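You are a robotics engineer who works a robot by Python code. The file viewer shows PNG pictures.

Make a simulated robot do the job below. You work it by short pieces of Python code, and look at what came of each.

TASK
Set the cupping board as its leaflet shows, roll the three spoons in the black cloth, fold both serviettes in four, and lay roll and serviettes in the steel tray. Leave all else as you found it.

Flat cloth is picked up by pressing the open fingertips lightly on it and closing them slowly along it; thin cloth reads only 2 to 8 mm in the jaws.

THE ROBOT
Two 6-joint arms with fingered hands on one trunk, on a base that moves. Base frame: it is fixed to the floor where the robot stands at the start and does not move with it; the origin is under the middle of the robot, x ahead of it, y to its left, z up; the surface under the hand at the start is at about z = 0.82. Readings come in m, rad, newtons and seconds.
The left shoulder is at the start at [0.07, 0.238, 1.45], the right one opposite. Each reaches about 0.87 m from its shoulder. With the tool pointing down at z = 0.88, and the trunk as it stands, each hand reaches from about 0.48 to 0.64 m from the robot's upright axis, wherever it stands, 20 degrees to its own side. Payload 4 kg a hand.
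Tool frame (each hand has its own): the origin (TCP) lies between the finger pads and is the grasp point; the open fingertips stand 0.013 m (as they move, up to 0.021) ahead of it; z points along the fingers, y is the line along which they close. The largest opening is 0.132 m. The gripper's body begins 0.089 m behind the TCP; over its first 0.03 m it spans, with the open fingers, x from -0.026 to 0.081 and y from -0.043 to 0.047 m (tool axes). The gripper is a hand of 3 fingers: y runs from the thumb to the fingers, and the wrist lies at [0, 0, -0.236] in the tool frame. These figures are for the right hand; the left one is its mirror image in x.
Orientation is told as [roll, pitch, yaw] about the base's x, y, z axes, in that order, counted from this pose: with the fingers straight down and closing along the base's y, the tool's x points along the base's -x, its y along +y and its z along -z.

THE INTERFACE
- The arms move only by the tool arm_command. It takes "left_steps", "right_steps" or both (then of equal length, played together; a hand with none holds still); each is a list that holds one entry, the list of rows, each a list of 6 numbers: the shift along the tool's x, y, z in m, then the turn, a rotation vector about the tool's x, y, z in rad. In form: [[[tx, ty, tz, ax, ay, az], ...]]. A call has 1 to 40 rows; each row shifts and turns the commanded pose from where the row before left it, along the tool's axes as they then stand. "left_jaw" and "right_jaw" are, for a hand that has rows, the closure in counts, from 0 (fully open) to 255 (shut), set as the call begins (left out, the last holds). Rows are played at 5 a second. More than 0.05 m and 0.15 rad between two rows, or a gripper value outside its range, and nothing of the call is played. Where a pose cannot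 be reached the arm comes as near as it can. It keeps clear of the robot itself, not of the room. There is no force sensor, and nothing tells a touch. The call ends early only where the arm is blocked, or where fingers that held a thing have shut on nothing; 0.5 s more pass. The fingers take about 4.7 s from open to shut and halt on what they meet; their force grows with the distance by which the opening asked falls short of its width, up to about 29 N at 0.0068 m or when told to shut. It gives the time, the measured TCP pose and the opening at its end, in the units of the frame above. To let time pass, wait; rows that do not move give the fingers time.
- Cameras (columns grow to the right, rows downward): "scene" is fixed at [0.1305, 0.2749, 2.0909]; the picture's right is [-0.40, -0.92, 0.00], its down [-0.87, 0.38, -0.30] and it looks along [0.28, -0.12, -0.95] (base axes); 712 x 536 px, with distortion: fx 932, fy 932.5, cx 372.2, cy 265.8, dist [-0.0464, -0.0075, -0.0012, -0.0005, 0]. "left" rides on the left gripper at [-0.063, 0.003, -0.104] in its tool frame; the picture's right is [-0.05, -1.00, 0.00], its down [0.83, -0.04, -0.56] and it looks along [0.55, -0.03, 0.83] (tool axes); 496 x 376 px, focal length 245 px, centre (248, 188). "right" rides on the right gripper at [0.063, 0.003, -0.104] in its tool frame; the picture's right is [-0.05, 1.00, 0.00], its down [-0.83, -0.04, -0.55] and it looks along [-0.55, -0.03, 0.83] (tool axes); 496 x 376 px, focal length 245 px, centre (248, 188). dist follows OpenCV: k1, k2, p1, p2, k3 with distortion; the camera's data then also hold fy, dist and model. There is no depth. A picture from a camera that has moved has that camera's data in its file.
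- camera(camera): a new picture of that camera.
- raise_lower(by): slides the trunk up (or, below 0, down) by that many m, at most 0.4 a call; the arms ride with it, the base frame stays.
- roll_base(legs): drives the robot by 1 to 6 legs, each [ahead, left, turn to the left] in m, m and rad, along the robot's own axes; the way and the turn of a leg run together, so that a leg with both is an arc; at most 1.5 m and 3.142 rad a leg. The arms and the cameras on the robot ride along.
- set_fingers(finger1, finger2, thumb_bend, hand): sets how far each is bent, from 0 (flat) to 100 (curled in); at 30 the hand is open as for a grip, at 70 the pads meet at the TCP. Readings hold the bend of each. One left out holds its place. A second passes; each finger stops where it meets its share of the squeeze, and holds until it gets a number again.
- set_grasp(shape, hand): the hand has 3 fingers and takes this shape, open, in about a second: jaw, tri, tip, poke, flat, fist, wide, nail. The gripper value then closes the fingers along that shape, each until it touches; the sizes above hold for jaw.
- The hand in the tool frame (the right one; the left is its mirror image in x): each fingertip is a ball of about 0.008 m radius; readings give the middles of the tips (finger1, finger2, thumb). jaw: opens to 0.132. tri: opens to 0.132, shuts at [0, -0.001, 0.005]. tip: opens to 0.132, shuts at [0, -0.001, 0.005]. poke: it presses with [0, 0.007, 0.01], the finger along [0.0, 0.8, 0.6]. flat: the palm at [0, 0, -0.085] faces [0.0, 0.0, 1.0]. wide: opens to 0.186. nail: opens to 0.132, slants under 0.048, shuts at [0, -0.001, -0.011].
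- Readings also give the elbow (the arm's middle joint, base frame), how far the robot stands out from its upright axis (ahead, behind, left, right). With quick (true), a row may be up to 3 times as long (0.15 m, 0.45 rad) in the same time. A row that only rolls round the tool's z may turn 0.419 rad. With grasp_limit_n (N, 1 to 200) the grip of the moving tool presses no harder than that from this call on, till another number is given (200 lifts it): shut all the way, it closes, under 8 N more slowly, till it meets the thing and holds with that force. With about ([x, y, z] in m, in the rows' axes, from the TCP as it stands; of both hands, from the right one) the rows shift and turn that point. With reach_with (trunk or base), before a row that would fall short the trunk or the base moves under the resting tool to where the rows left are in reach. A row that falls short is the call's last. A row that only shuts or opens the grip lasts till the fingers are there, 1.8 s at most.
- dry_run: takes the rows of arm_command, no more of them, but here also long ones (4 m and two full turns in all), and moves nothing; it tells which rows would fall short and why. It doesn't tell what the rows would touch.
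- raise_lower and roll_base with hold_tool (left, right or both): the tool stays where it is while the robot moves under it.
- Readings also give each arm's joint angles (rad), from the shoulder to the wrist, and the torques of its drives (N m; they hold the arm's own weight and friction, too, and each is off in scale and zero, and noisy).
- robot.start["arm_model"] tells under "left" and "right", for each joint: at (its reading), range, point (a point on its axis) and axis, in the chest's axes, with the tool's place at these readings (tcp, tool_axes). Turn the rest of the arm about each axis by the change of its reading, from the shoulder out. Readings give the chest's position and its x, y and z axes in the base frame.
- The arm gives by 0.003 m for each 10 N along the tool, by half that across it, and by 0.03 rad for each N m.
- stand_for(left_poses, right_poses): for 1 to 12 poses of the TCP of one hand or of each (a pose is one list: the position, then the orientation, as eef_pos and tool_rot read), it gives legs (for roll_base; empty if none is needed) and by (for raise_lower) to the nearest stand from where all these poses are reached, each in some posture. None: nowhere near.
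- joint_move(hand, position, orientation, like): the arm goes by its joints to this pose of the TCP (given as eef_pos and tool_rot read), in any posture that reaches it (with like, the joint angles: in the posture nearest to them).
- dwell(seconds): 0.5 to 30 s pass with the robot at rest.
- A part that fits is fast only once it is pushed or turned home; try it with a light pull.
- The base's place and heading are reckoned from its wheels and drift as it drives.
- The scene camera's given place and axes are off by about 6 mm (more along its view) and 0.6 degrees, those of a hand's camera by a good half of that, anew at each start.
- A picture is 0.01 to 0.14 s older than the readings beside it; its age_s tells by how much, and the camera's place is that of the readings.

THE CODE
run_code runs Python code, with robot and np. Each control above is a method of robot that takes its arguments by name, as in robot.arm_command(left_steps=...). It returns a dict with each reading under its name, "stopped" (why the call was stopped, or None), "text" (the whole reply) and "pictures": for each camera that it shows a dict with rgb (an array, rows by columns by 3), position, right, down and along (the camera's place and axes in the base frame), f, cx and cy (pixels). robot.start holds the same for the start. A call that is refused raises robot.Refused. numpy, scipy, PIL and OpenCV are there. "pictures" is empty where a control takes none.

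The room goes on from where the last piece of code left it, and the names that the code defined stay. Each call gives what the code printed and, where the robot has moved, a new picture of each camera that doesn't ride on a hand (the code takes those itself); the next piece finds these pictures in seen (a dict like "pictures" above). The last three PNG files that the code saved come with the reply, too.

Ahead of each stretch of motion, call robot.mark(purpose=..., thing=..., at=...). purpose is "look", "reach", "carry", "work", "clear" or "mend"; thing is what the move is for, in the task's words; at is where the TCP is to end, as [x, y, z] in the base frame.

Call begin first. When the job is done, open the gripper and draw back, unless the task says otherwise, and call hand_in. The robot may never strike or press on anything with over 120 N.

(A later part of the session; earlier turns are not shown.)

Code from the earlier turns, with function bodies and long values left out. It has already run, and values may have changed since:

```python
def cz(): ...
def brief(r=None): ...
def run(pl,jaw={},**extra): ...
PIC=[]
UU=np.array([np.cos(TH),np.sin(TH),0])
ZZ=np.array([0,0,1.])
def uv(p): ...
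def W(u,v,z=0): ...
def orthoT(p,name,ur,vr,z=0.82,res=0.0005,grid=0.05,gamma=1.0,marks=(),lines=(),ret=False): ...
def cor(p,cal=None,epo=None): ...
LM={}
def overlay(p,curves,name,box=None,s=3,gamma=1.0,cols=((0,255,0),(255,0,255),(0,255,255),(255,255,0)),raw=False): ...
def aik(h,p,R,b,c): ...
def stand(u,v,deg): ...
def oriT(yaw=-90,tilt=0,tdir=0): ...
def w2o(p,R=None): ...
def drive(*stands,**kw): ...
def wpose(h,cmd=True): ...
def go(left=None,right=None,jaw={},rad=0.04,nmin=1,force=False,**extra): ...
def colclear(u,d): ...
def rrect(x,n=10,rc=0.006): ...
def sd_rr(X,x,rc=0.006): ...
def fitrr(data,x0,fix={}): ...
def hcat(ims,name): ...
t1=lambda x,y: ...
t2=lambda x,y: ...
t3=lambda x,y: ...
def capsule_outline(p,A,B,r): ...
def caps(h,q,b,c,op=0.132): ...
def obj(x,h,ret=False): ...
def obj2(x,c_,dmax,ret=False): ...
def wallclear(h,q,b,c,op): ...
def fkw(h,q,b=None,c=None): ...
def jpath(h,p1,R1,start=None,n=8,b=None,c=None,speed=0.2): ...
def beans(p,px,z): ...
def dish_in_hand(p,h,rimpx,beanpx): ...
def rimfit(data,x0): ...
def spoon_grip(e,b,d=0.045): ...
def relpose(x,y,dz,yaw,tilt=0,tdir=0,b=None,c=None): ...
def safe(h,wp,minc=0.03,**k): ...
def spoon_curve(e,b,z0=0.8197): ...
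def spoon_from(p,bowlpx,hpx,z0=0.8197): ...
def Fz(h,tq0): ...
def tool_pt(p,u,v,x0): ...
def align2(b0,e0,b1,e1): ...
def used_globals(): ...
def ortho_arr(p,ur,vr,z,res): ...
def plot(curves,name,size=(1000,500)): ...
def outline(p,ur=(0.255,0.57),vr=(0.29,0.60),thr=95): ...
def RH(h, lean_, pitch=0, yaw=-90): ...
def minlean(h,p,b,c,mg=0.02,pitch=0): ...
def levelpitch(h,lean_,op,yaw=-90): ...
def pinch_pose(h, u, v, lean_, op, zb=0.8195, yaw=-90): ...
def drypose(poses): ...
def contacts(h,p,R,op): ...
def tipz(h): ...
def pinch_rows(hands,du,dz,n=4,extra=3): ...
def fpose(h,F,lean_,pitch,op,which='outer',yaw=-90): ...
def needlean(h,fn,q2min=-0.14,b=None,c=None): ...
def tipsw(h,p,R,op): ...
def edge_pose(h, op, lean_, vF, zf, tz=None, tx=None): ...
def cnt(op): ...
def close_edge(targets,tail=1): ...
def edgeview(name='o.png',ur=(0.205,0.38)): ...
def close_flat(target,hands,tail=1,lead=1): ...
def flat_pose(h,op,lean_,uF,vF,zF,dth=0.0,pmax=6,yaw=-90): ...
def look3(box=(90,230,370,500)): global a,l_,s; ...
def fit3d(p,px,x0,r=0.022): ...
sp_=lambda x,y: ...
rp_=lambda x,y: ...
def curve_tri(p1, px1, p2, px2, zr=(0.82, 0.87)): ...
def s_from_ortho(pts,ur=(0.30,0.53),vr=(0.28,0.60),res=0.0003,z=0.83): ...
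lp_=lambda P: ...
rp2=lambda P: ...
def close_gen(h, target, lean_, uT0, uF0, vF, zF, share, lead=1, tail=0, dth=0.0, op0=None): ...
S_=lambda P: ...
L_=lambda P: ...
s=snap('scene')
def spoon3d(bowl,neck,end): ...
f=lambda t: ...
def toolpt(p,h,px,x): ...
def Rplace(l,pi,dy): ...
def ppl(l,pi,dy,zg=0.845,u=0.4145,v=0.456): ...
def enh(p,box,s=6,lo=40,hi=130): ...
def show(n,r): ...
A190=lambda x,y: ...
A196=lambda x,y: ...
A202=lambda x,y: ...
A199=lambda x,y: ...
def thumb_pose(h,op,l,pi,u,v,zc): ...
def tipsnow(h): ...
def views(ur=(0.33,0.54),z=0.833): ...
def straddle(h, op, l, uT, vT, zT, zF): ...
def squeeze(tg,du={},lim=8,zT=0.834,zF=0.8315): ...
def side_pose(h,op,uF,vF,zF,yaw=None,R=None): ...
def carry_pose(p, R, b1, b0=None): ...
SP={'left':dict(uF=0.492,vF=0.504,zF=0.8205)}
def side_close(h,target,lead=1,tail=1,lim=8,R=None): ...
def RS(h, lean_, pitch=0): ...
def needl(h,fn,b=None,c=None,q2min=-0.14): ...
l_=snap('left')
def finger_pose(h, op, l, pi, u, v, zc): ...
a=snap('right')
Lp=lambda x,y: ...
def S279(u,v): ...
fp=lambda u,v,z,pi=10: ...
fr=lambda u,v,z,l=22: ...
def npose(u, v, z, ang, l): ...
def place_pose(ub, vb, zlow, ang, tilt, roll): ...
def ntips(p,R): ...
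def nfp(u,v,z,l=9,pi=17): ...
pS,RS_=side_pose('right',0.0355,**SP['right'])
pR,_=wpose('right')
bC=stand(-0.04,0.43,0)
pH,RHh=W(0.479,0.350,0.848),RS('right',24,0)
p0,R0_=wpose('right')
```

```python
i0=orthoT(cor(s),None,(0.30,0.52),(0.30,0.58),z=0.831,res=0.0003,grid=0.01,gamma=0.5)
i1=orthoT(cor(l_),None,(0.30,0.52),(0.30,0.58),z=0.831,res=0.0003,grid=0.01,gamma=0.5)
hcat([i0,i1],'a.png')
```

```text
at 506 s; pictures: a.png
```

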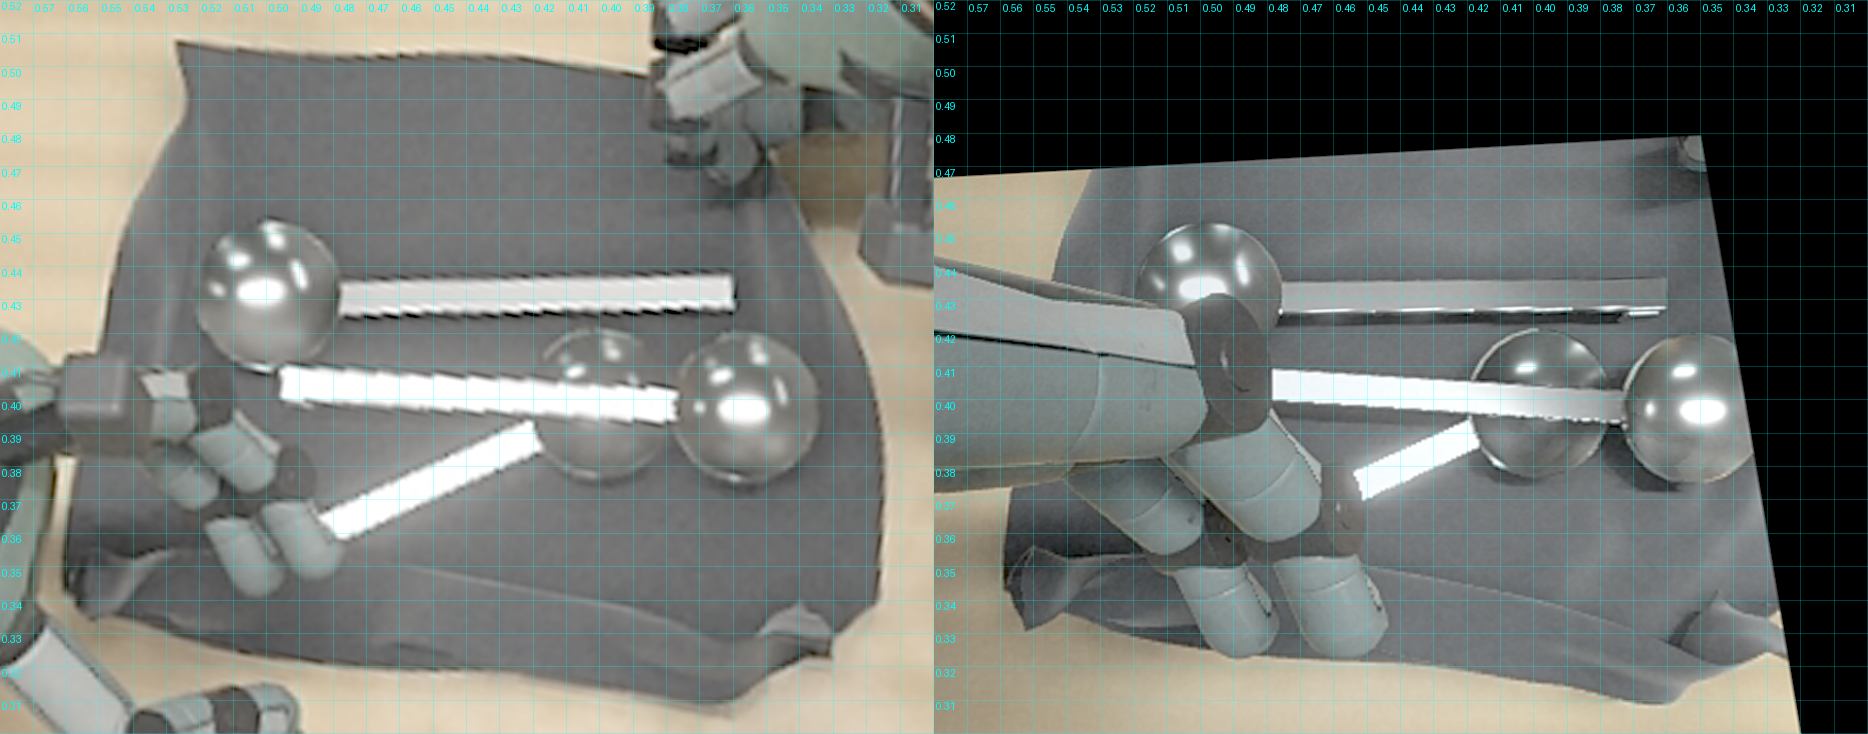

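```python
fl=lambda u,v,z,l=27:finger_pose('left',0.0293,l,13,u,v,z)
print(needl('left',lambda l:fl(0.461,0.481,0.8318,l)),needl('left',lambda l:fl(0.44,0.492,0.8318,l)))
print([np.round([*uv(t),t[2]],3) for t in tipsw('left',*fl(0.44,0.492,0.8318),0.0293)])
wp=[(*fl(0.455,0.481,0.862),0.12),(*fl(0.462,0.4805,0.8325),0.05),(*fl(0.4405,0.492,0.8318),0.025)]
safe('left',wp,op=0.03,rad=0.006)
robot.mark(purpose="work",thing="spoons on the black cloth",at=[float(x) for x in w2o(wp[-1][0])])
r=go(left=wp,rad=0.006)
print(tipsnow('left'))
look3((90,230,370,500))
```

```text
27.0 25.5
[array([0.442, 0.471, 0.842]), array([0.44 , 0.492, 0.832]), array([0.396, 0.482, 0.848])]
left rows 13 margin 0.03 leaflet (0.047, 'f1', [0.438, 0.474])
  left at [0.5023 0.4175 0.8464] err mm [ 0.1  0.  -0.1] deg 0.33 open 0.0293 bend [61.0, 61.0, 61.0] cz 1.4795
[(np.float64(0.4435), np.float64(0.4702), np.float64(0.8425)), (np.float64(0.4418), np.float64(0.4915), np.float64(0.8316)), (np.float64(0.3958), np.float64(0.4819), np.float64(0.8487))]
pic right 340
pic left 341
pic scene 342
at 509 s; pictures: scene, a.png, s.png
```

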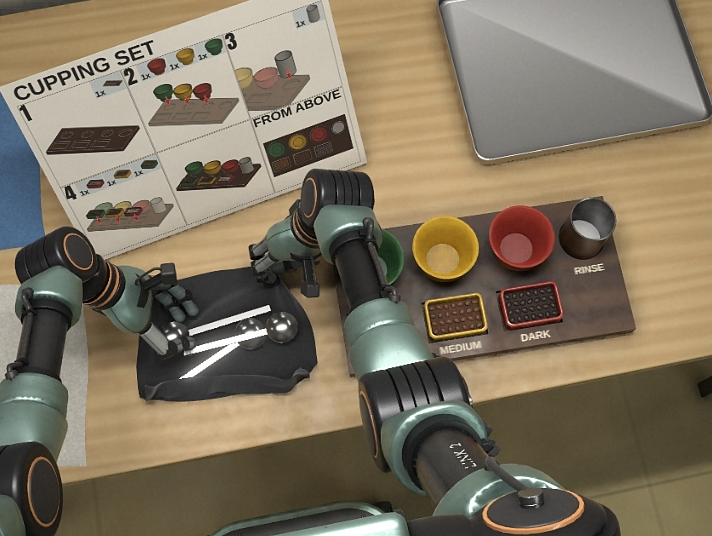

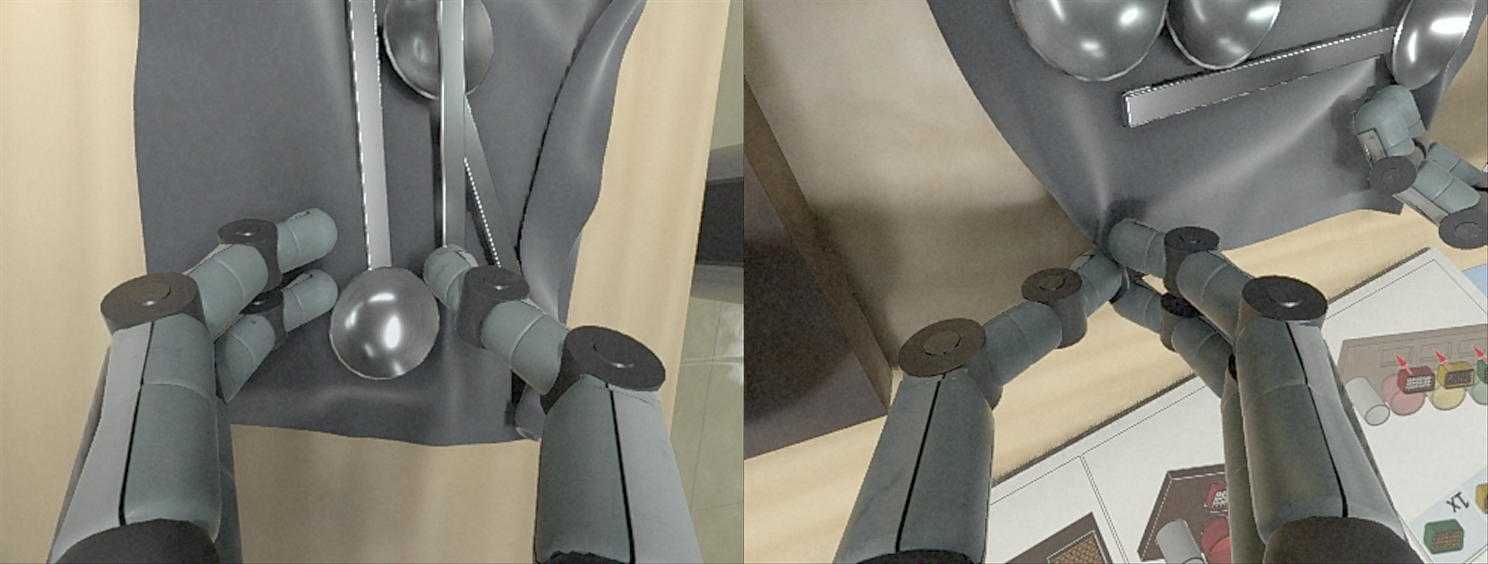

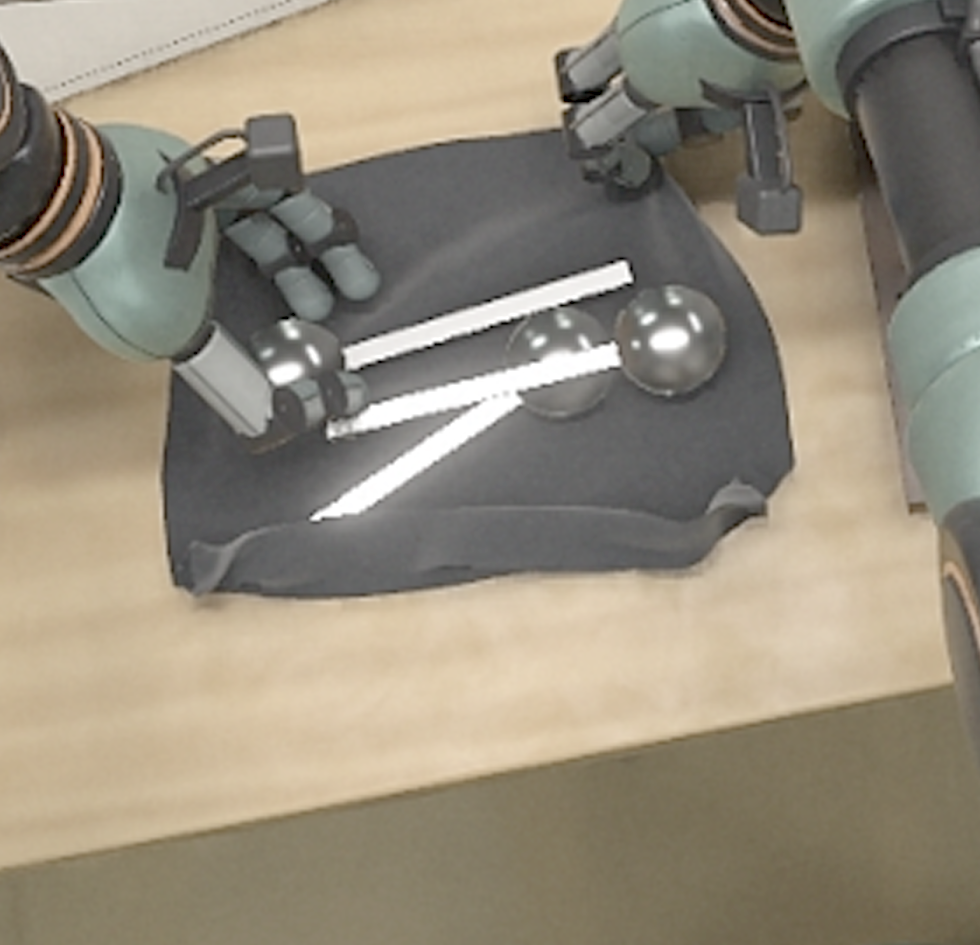

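```python
p0,R0_=wpose('left')
robot.mark(purpose="reach",thing="black cloth, far flap",at=[float(x) for x in w2o(W(0.485,0.527,0.835))])
print(needl('left',lambda l:(W(0.482,0.527,0.835),RS('left',l,0))))
wp=[(p0+0.004*UU+0.022*ZZ,R0_,0.05),(W(0.45,0.51,0.885),oriT(-125,21,-90),0.1),(W(0.482,0.528,0.878),RS('left',14,0),0.1)]
safe('left',wp,op=0.04,rad=0.012)
r=go(left=wp,jaw={'left':cnt(0.034)},rad=0.012)
print(tipsnow('left'))
look3((90,230,370,500))
orthoT(cor(l_),'s.png',(0.40,0.53),(0.44,0.60),z=0.822,res=0.00016,grid=0.01,gamma=0.5)
```

```text
14.0
left rows 17 margin 0.02 leaflet (0.063, 'f1', [0.422, 0.484])
  left at [0.5708 0.4504 0.8783] err mm [ 0.8 -0.9  0.3] deg 0.24 open 0.033 bend [60.0, 60.0, 60.0] cz 1.4795
[(np.float64(0.4702), np.float64(0.5025), np.float64(0.8791)), (np.float64(0.4937), np.float64(0.5028), np.float64(0.8794)), (np.float64(0.4816), np.float64(0.5516), np.float64(0.8676))]
pic right 343
pic left 344
pic scene 345
at 513 s; pictures: scene, a.png, s.png
```

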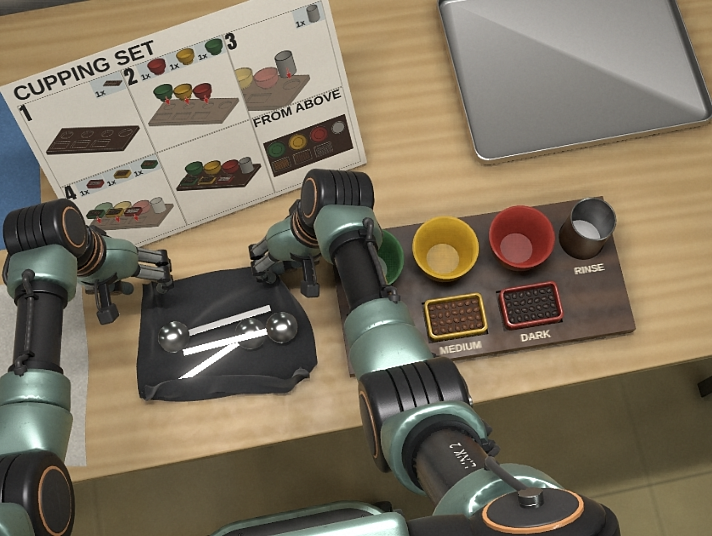

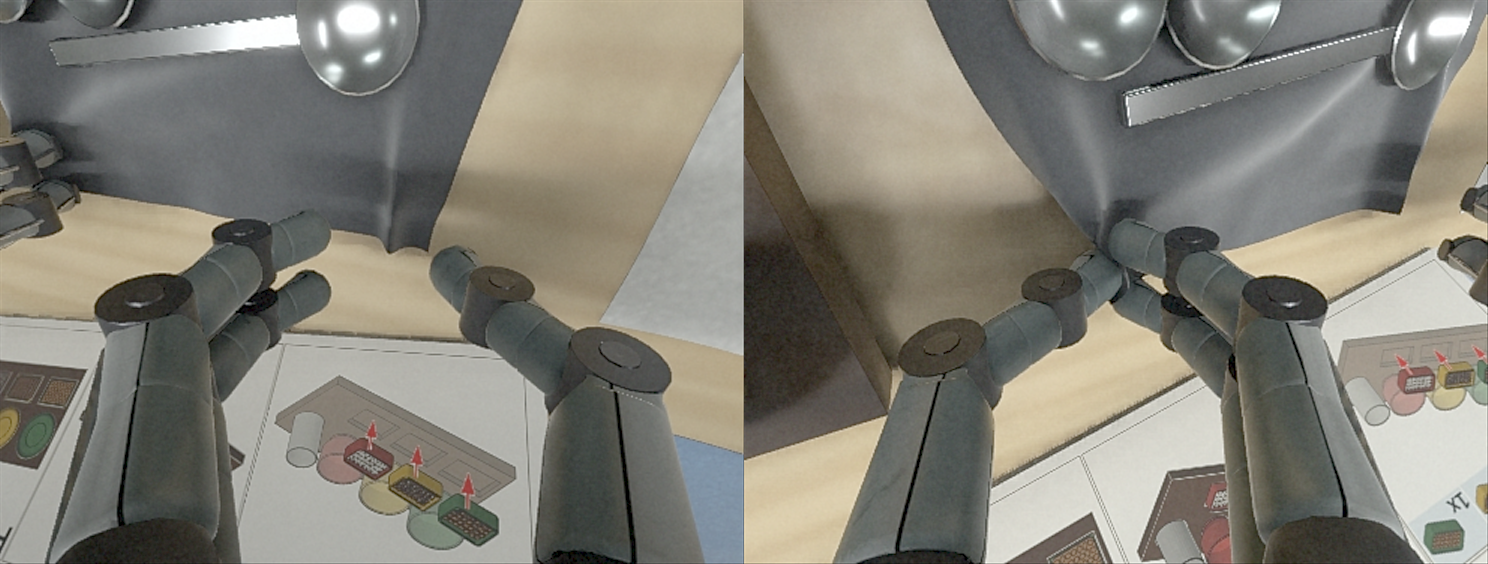

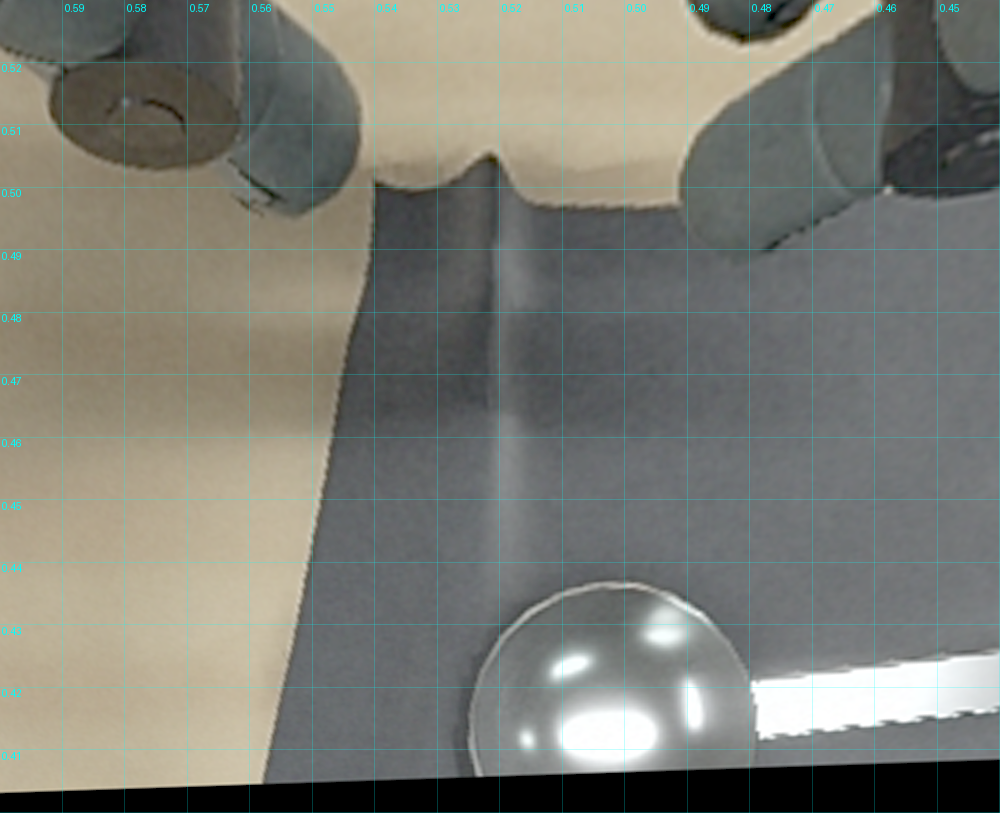

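```python
def tside(h,op,l,uT,vT,zT,pi=0):
    R=RS(h,l,pi); T=tipsw(h,np.zeros(3),R,op); return W(uT,vT,zT)-T[2],R
print(needl('left',lambda l:tside('left',0.004,l,0.485,0.531,0.8265)))
LL=15.5
wp=[(*tside('left',0.033,LL,0.485,0.551,0.836),0.06),(*tside('left',0.033,LL,0.485,0.551,0.8285),0.015)]
safe('left',wp,op=0.035,rad=0.004)
r=go(left=wp,rad=0.004); print(tipsnow('left'))
robot.mark(purpose="work",thing="black cloth, far flap",at=[float(x) for x in w2o(tside('left',0.004,LL,0.485,0.531,0.8265)[0])])
seq=[w2o(*tside('left',op,LL,0.485,v,z)) for op,v,z in ((0.025,0.545,0.828),(0.0195,0.540,0.8277),(0.016,0.536,0.8272),(0.016,0.5345,0.827),(0.016,0.5345,0.827))]
r=run({'left':seq},{'left':cnt(0.016)},grasp_limit_n=8); print(tipsnow('left'))
look3((90,230,370,500))
```

```text
15.0
left rows 5 margin 0.03 leaflet (0.052, 'f2', [0.485, 0.528])
  left at [0.5735 0.4501 0.8414] err mm [ 0.6 -0.3  2. ] deg 0.34 open 0.0332 bend [60.0, 60.0, 60.0] cz 1.4795
[(np.float64(0.4732), np.float64(0.5021), np.float64(0.8411)), (np.float64(0.4967), np.float64(0.5024), np.float64(0.8415)), (np.float64(0.484), np.float64(0.5506), np.float64(0.8292))]
  left at [0.573  0.4417 0.8381] err mm [ 1.5 -0.5  2.5] deg 0.20 open 0.015 bend [65.0, 66.0, 66.0] cz 1.4795
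[(np.float64(0.473), np.float64(0.5025), np.float64(0.8346)), (np.float64(0.4971), np.float64(0.5032), np.float64(0.8355)), (np.float64(0.4848), np.float64(0.5326), np.float64(0.8285))]
pic right 346
pic left 347
pic scene 348
at 515 s; pictures: scene, a.png, s.png
```

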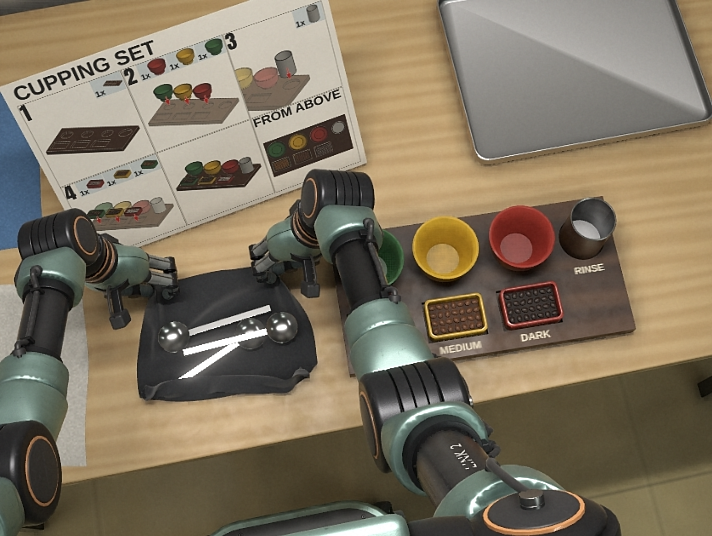

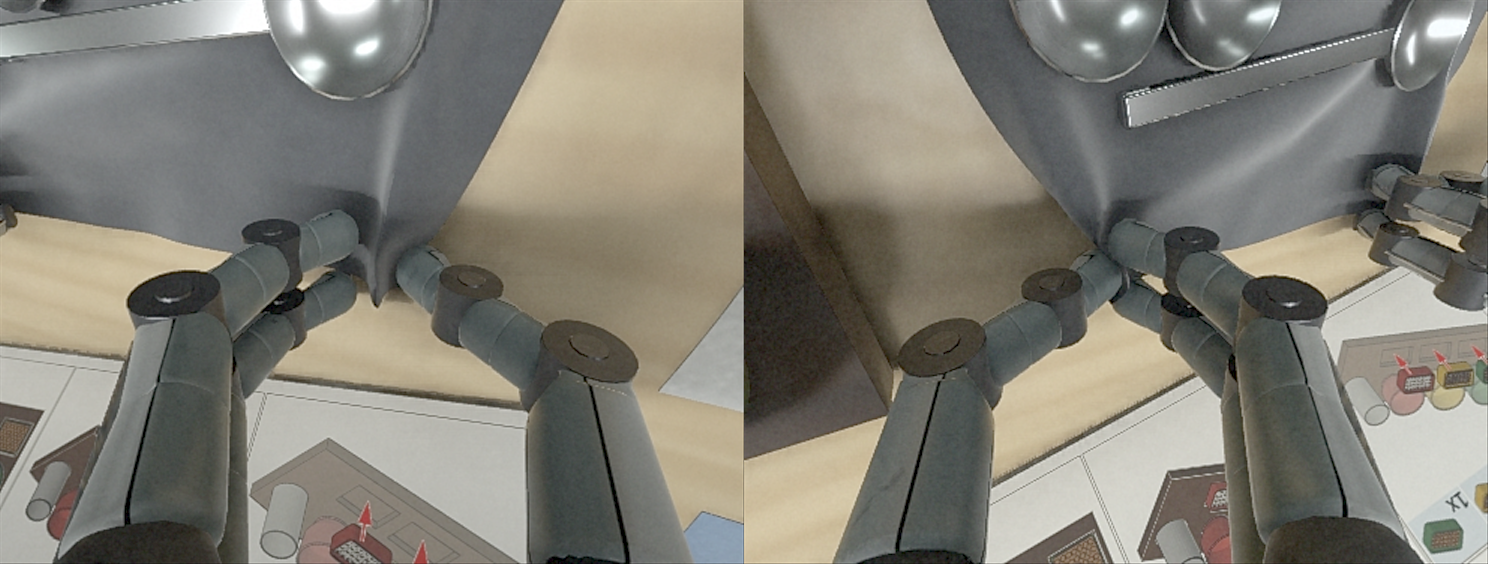

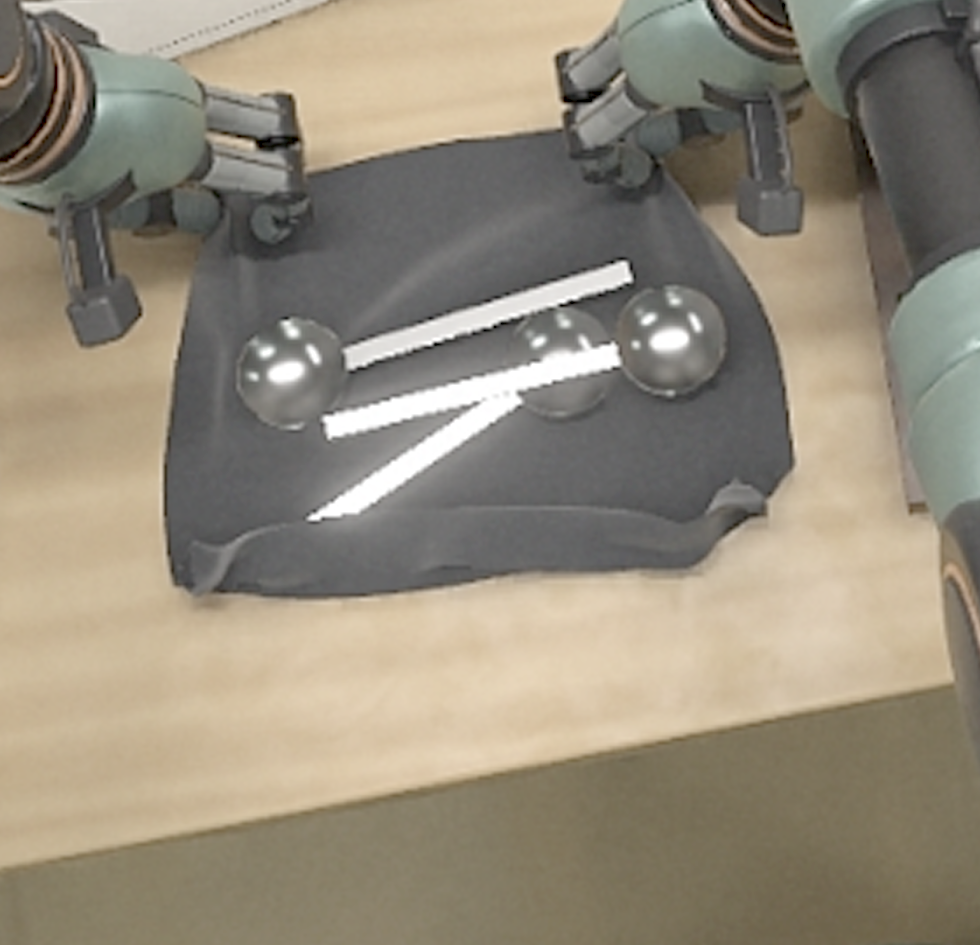

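```python
seq=[w2o(*tside('left',op,LL,0.485,v,z)) for op,v,z in ((0.011,0.532,0.827),(0.006,0.530,0.827),(0.002,0.5285,0.827),(0.002,0.5285,0.827),(0.002,0.5285,0.827))]
r=run({'left':seq},{'left':255},grasp_limit_n=8); print(tipsnow('left'),tipsnow('right'))
look3((90,230,370,500))
```

```text
left at [0.5735 0.4422 0.837 ] err mm [ 1.9 -0.7  3.3] deg 0.15 open 0.0 bend [70.0, 70.0, 70.0] cz 1.4795
[(np.float64(0.4735), np.float64(0.5114), np.float64(0.8286)), (np.float64(0.4972), np.float64(0.512), np.float64(0.8297)), (np.float64(0.4856), np.float64(0.5237), np.float64(0.8282))] [(np.float64(0.466), np.float64(0.358), np.float64(0.8484)), (np.float64(0.4902), np.float64(0.3574), np.float64(0.8475)), (np.float64(0.4791), np.float64(0.345), np.float64(0.8443))]
pic right 349
pic left 350
pic scene 351
at 519 s; pictures: scene, a.png, s.png
```

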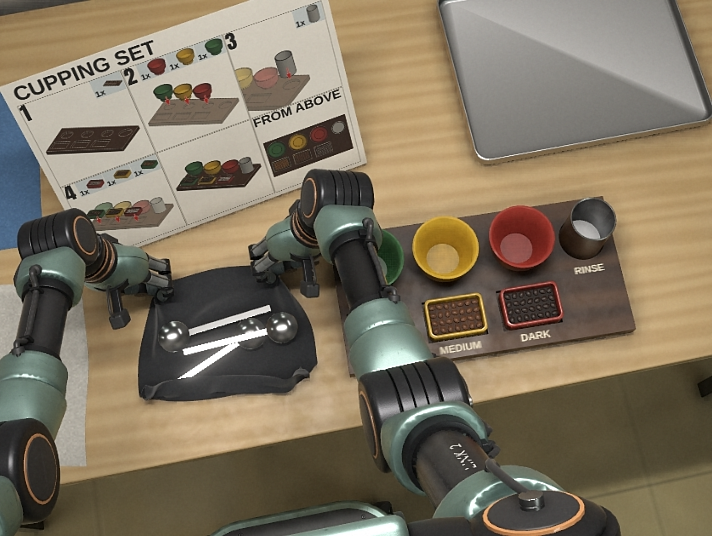

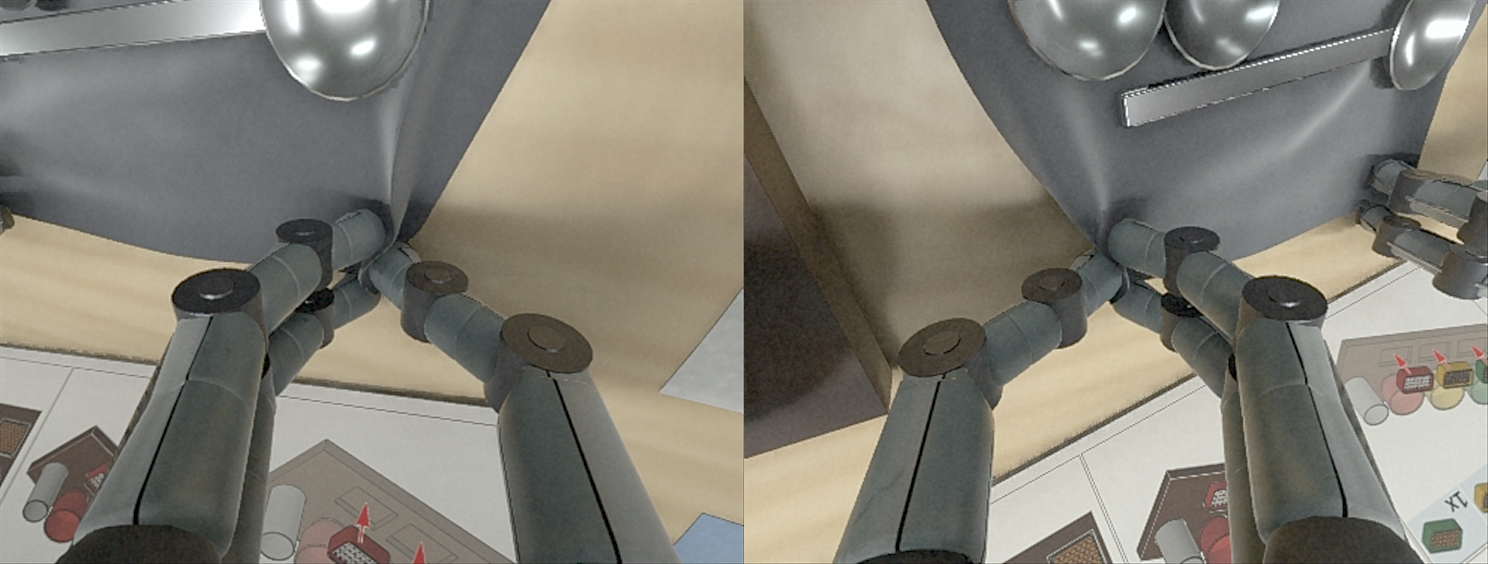

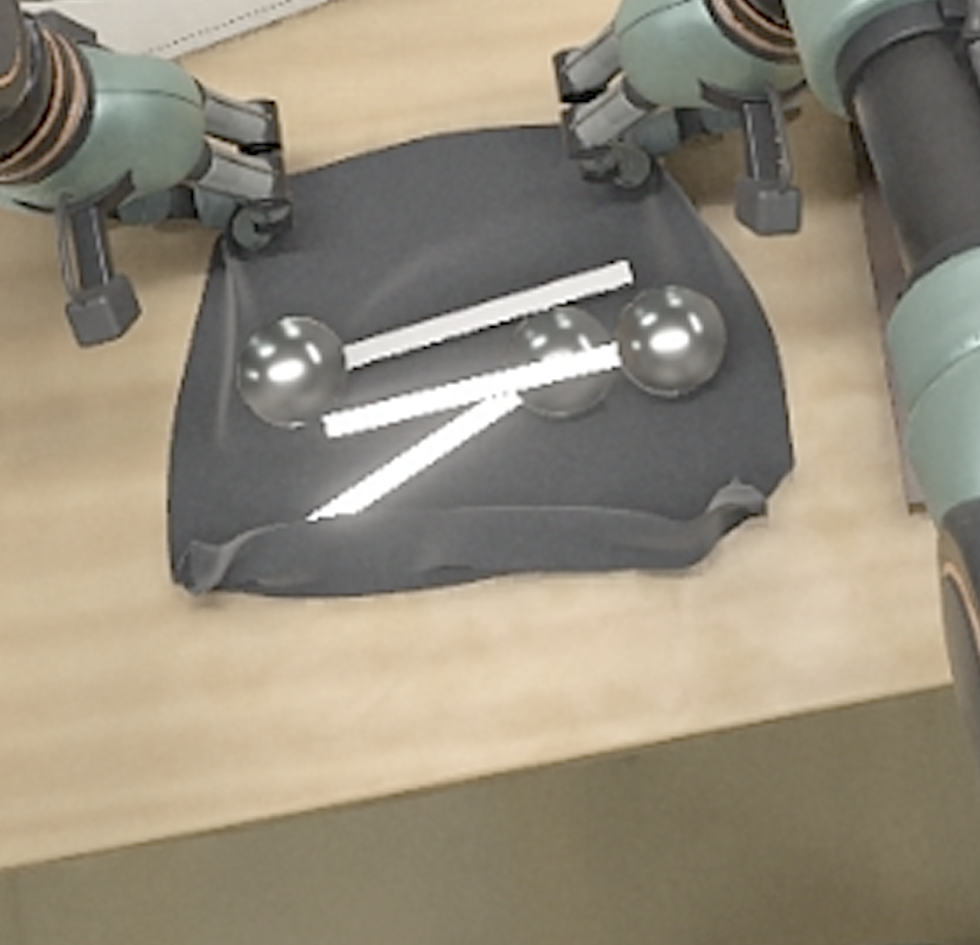

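```python
for nm,px,x in (('th PIP',(131,230),0.012),('th PIP outer',(103,236),0.012),('th DIP',(205,190),0.011),('f PIP',(360,198),0.023),('f PIP outer',(388,201),0.023),('f DIP',(298,159),0.022)):
    print(nm,toolpt(a,'right',px,x).round(4))
print({k:(uv(np.array(v)).round(3) if len(np.ravel(v))>=2 else v) for k,v in LM.items()})
orthoT(cor(PIC[327]),'s.png',(0.28,0.54),(0.10,0.36),z=0.892,res=0.0003,grid=0.01,gamma=0.7)
```

```text
th PIP [ 0.012  -0.0383 -0.043 ]
th PIP outer [ 0.012  -0.0468 -0.0454]
th DIP [ 0.011  -0.0164 -0.0187]
f PIP [ 0.023   0.0367 -0.0444]
f PIP outer [ 0.023   0.0441 -0.0464]
f DIP [ 0.022   0.0228 -0.0152]
{'kFL': array([0.531, 0.567]), 'kFR': array([0.528, 0.318]), 'kNL': array([0.279, 0.573]), 'kNR': array([0.276, 0.323]), 'lI': array([0.55 , 0.598]), 'lJ': array([0.625, 0.201]), 'sp1': array([ 0.465, -0.228]), 'wFR': array([0.525, 0.627]), 'wNR': array([0.262, 0.646]), 'bNL': array([0.573, 0.931]), 'tNL': array([0.244, 1.031]), 'tNR': array([ 0.253, -0.565]), 'wFL': array([0.542, 0.887]), 'wNL': array([0.278, 0.906]), 'gB': array([0.899, 0.413]), 'pP': array([0.813, 0.231]), 'bNR': array([0.588, 0.671]), 's3B': array([ 0.934, -0.371]), 'tFR': array([ 0.988, -0.563])}
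at 519 s; pictures: s.png
```

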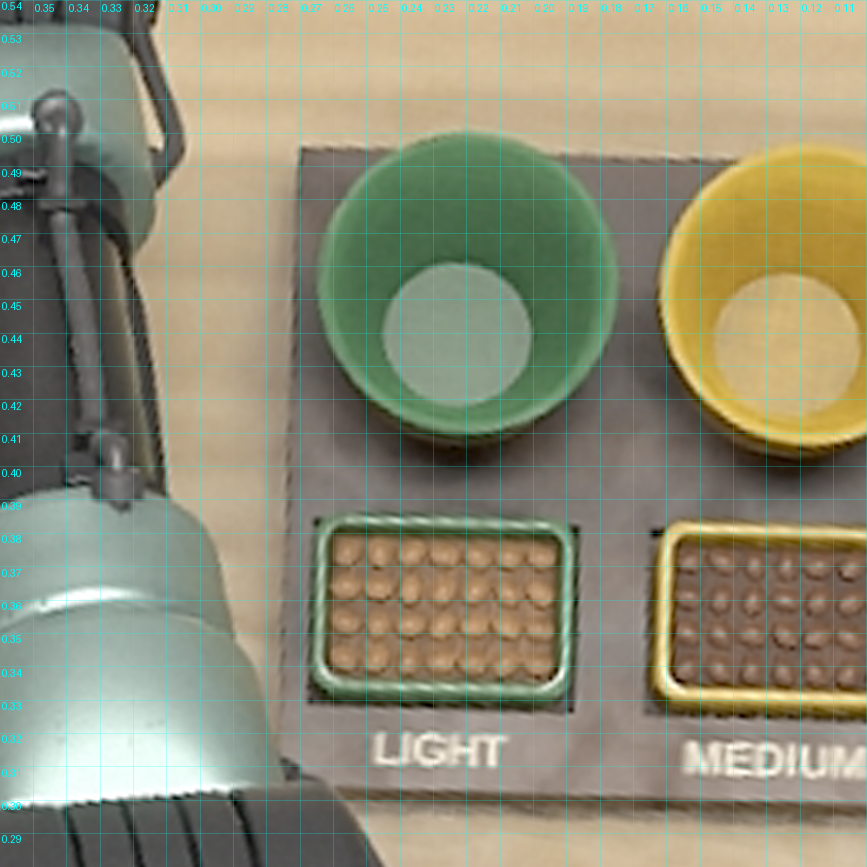

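```python
def fB(u,z,pi,vR=0.348,vL=0.522,lR=25,lL=22,du=0.003):
    return {'right':(W(u,vR,z),RS('right',lR,pi)),'left':(W(u+du,vL,z),RS('left',lL,pi))}
ks=[fB(0.474,0.855,-4,lL=19),fB(0.460,0.865,-14),fB(0.438,0.870,-26),fB(0.418,0.862,-37)]
wr=[(*k['right'],0.04) for k in ks]; wl=[(*k['left'],0.04) for k in ks]
safe('right',wr,op=0.01,rad=0.01); safe('left',wl,op=0.01,rad=0.01)
robot.mark(purpose="work",thing="black cloth, far flap",at=[float(x) for x in w2o(W(0.405,0.348,0.852))])
r=go(left=wl,right=wr,rad=0.01)
print(tipsnow('left'),tipsnow('right'))
look3((90,230,370,500))
```

```text
right rows 10 margin 0.02 leaflet (0.093, 'f1', [0.476, 0.349])
left rows 11 margin 0.04 leaflet (0.055, 'f1', [0.482, 0.521])
  left at [0.5086 0.4549 0.862 ] err mm [-0.2 -0.4  0. ] deg 0.13 open 0.0 bend [70.0, 70.0, 70.0] cz 1.4795
  right at [0.4776 0.284  0.8618] err mm [ 0.2 -0.2 -0.2] deg 0.39 open 0.0011 bend [71.0, 71.0, 71.0] cz 1.4795
[(np.float64(0.4143), np.float64(0.5129), np.float64(0.8518)), (np.float64(0.4321), np.float64(0.5139), np.float64(0.8669)), (np.float64(0.425), np.float64(0.525), np.float64(0.8577))] [(np.float64(0.4083), np.float64(0.356), np.float64(0.8545)), (np.float64(0.4282), np.float64(0.3554), np.float64(0.8682)), (np.float64(0.4214), np.float64(0.3431), np.float64(0.8588))]
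pic right 352
pic left 353
pic scene 354
at 523 s; pictures: scene, a.png, s.png
```

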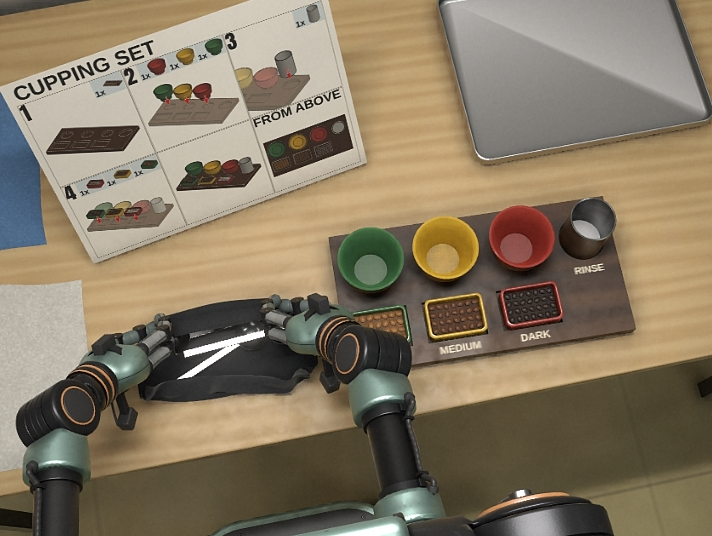

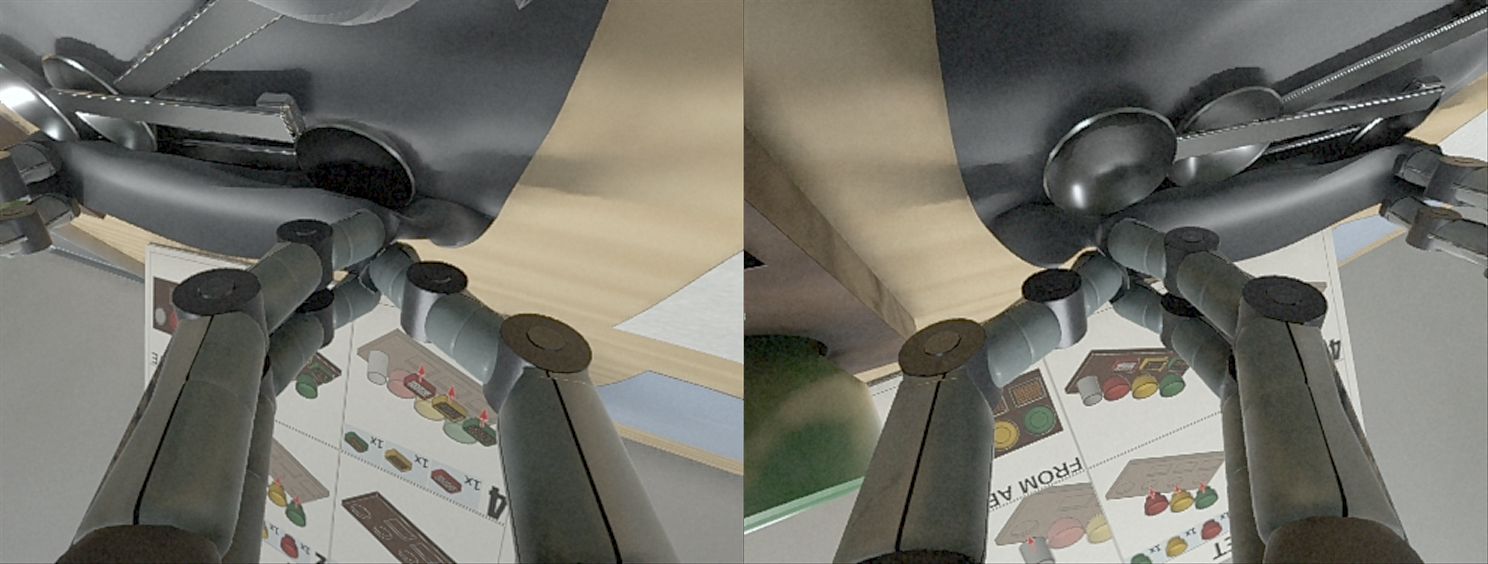

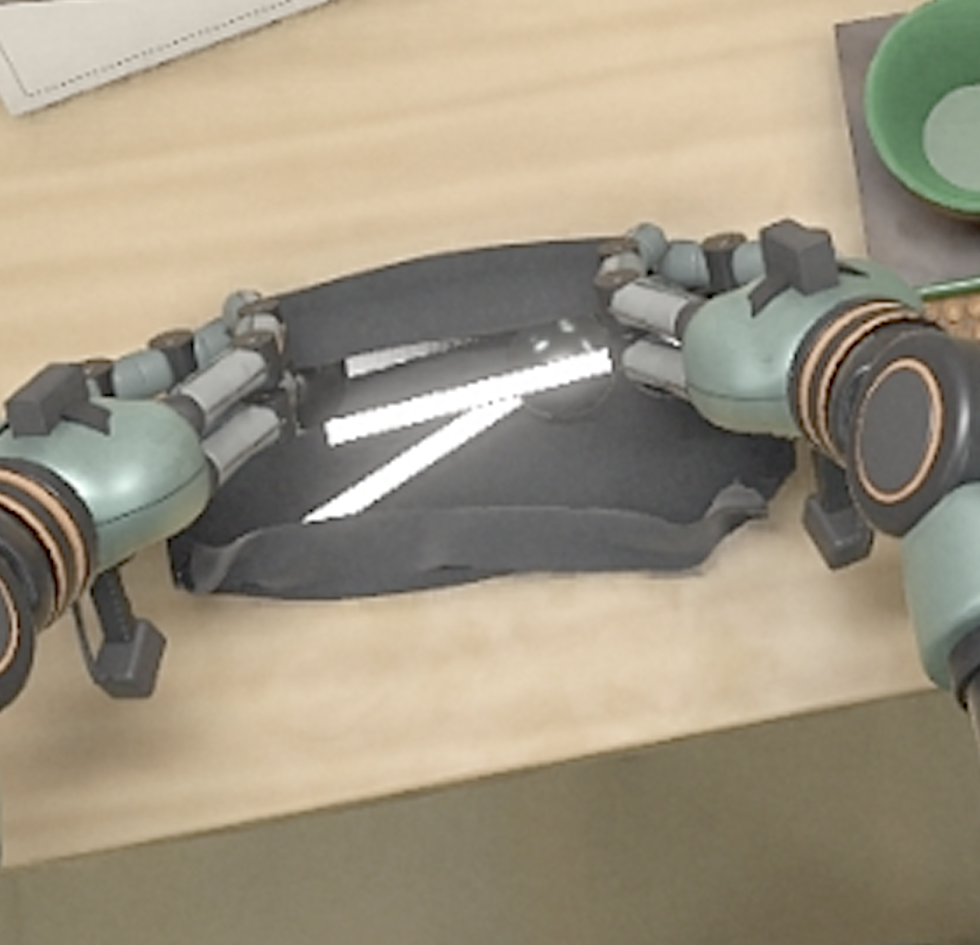

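```python
hcat([overlay(l_,[],None,box=(20,60,340,200),s=4.5,gamma=0.45)],'a.png'); overlay(a,[],'b.png',box=(150,60,470,200),s=4.5,gamma=0.45)
orthoT(cor(s),'s.png',(0.30,0.50),(0.29,0.60),z=0.855,res=0.00025,grid=0.01,gamma=0.5)
```

```text
at 523 s; pictures: a.png, b.png, s.png
```

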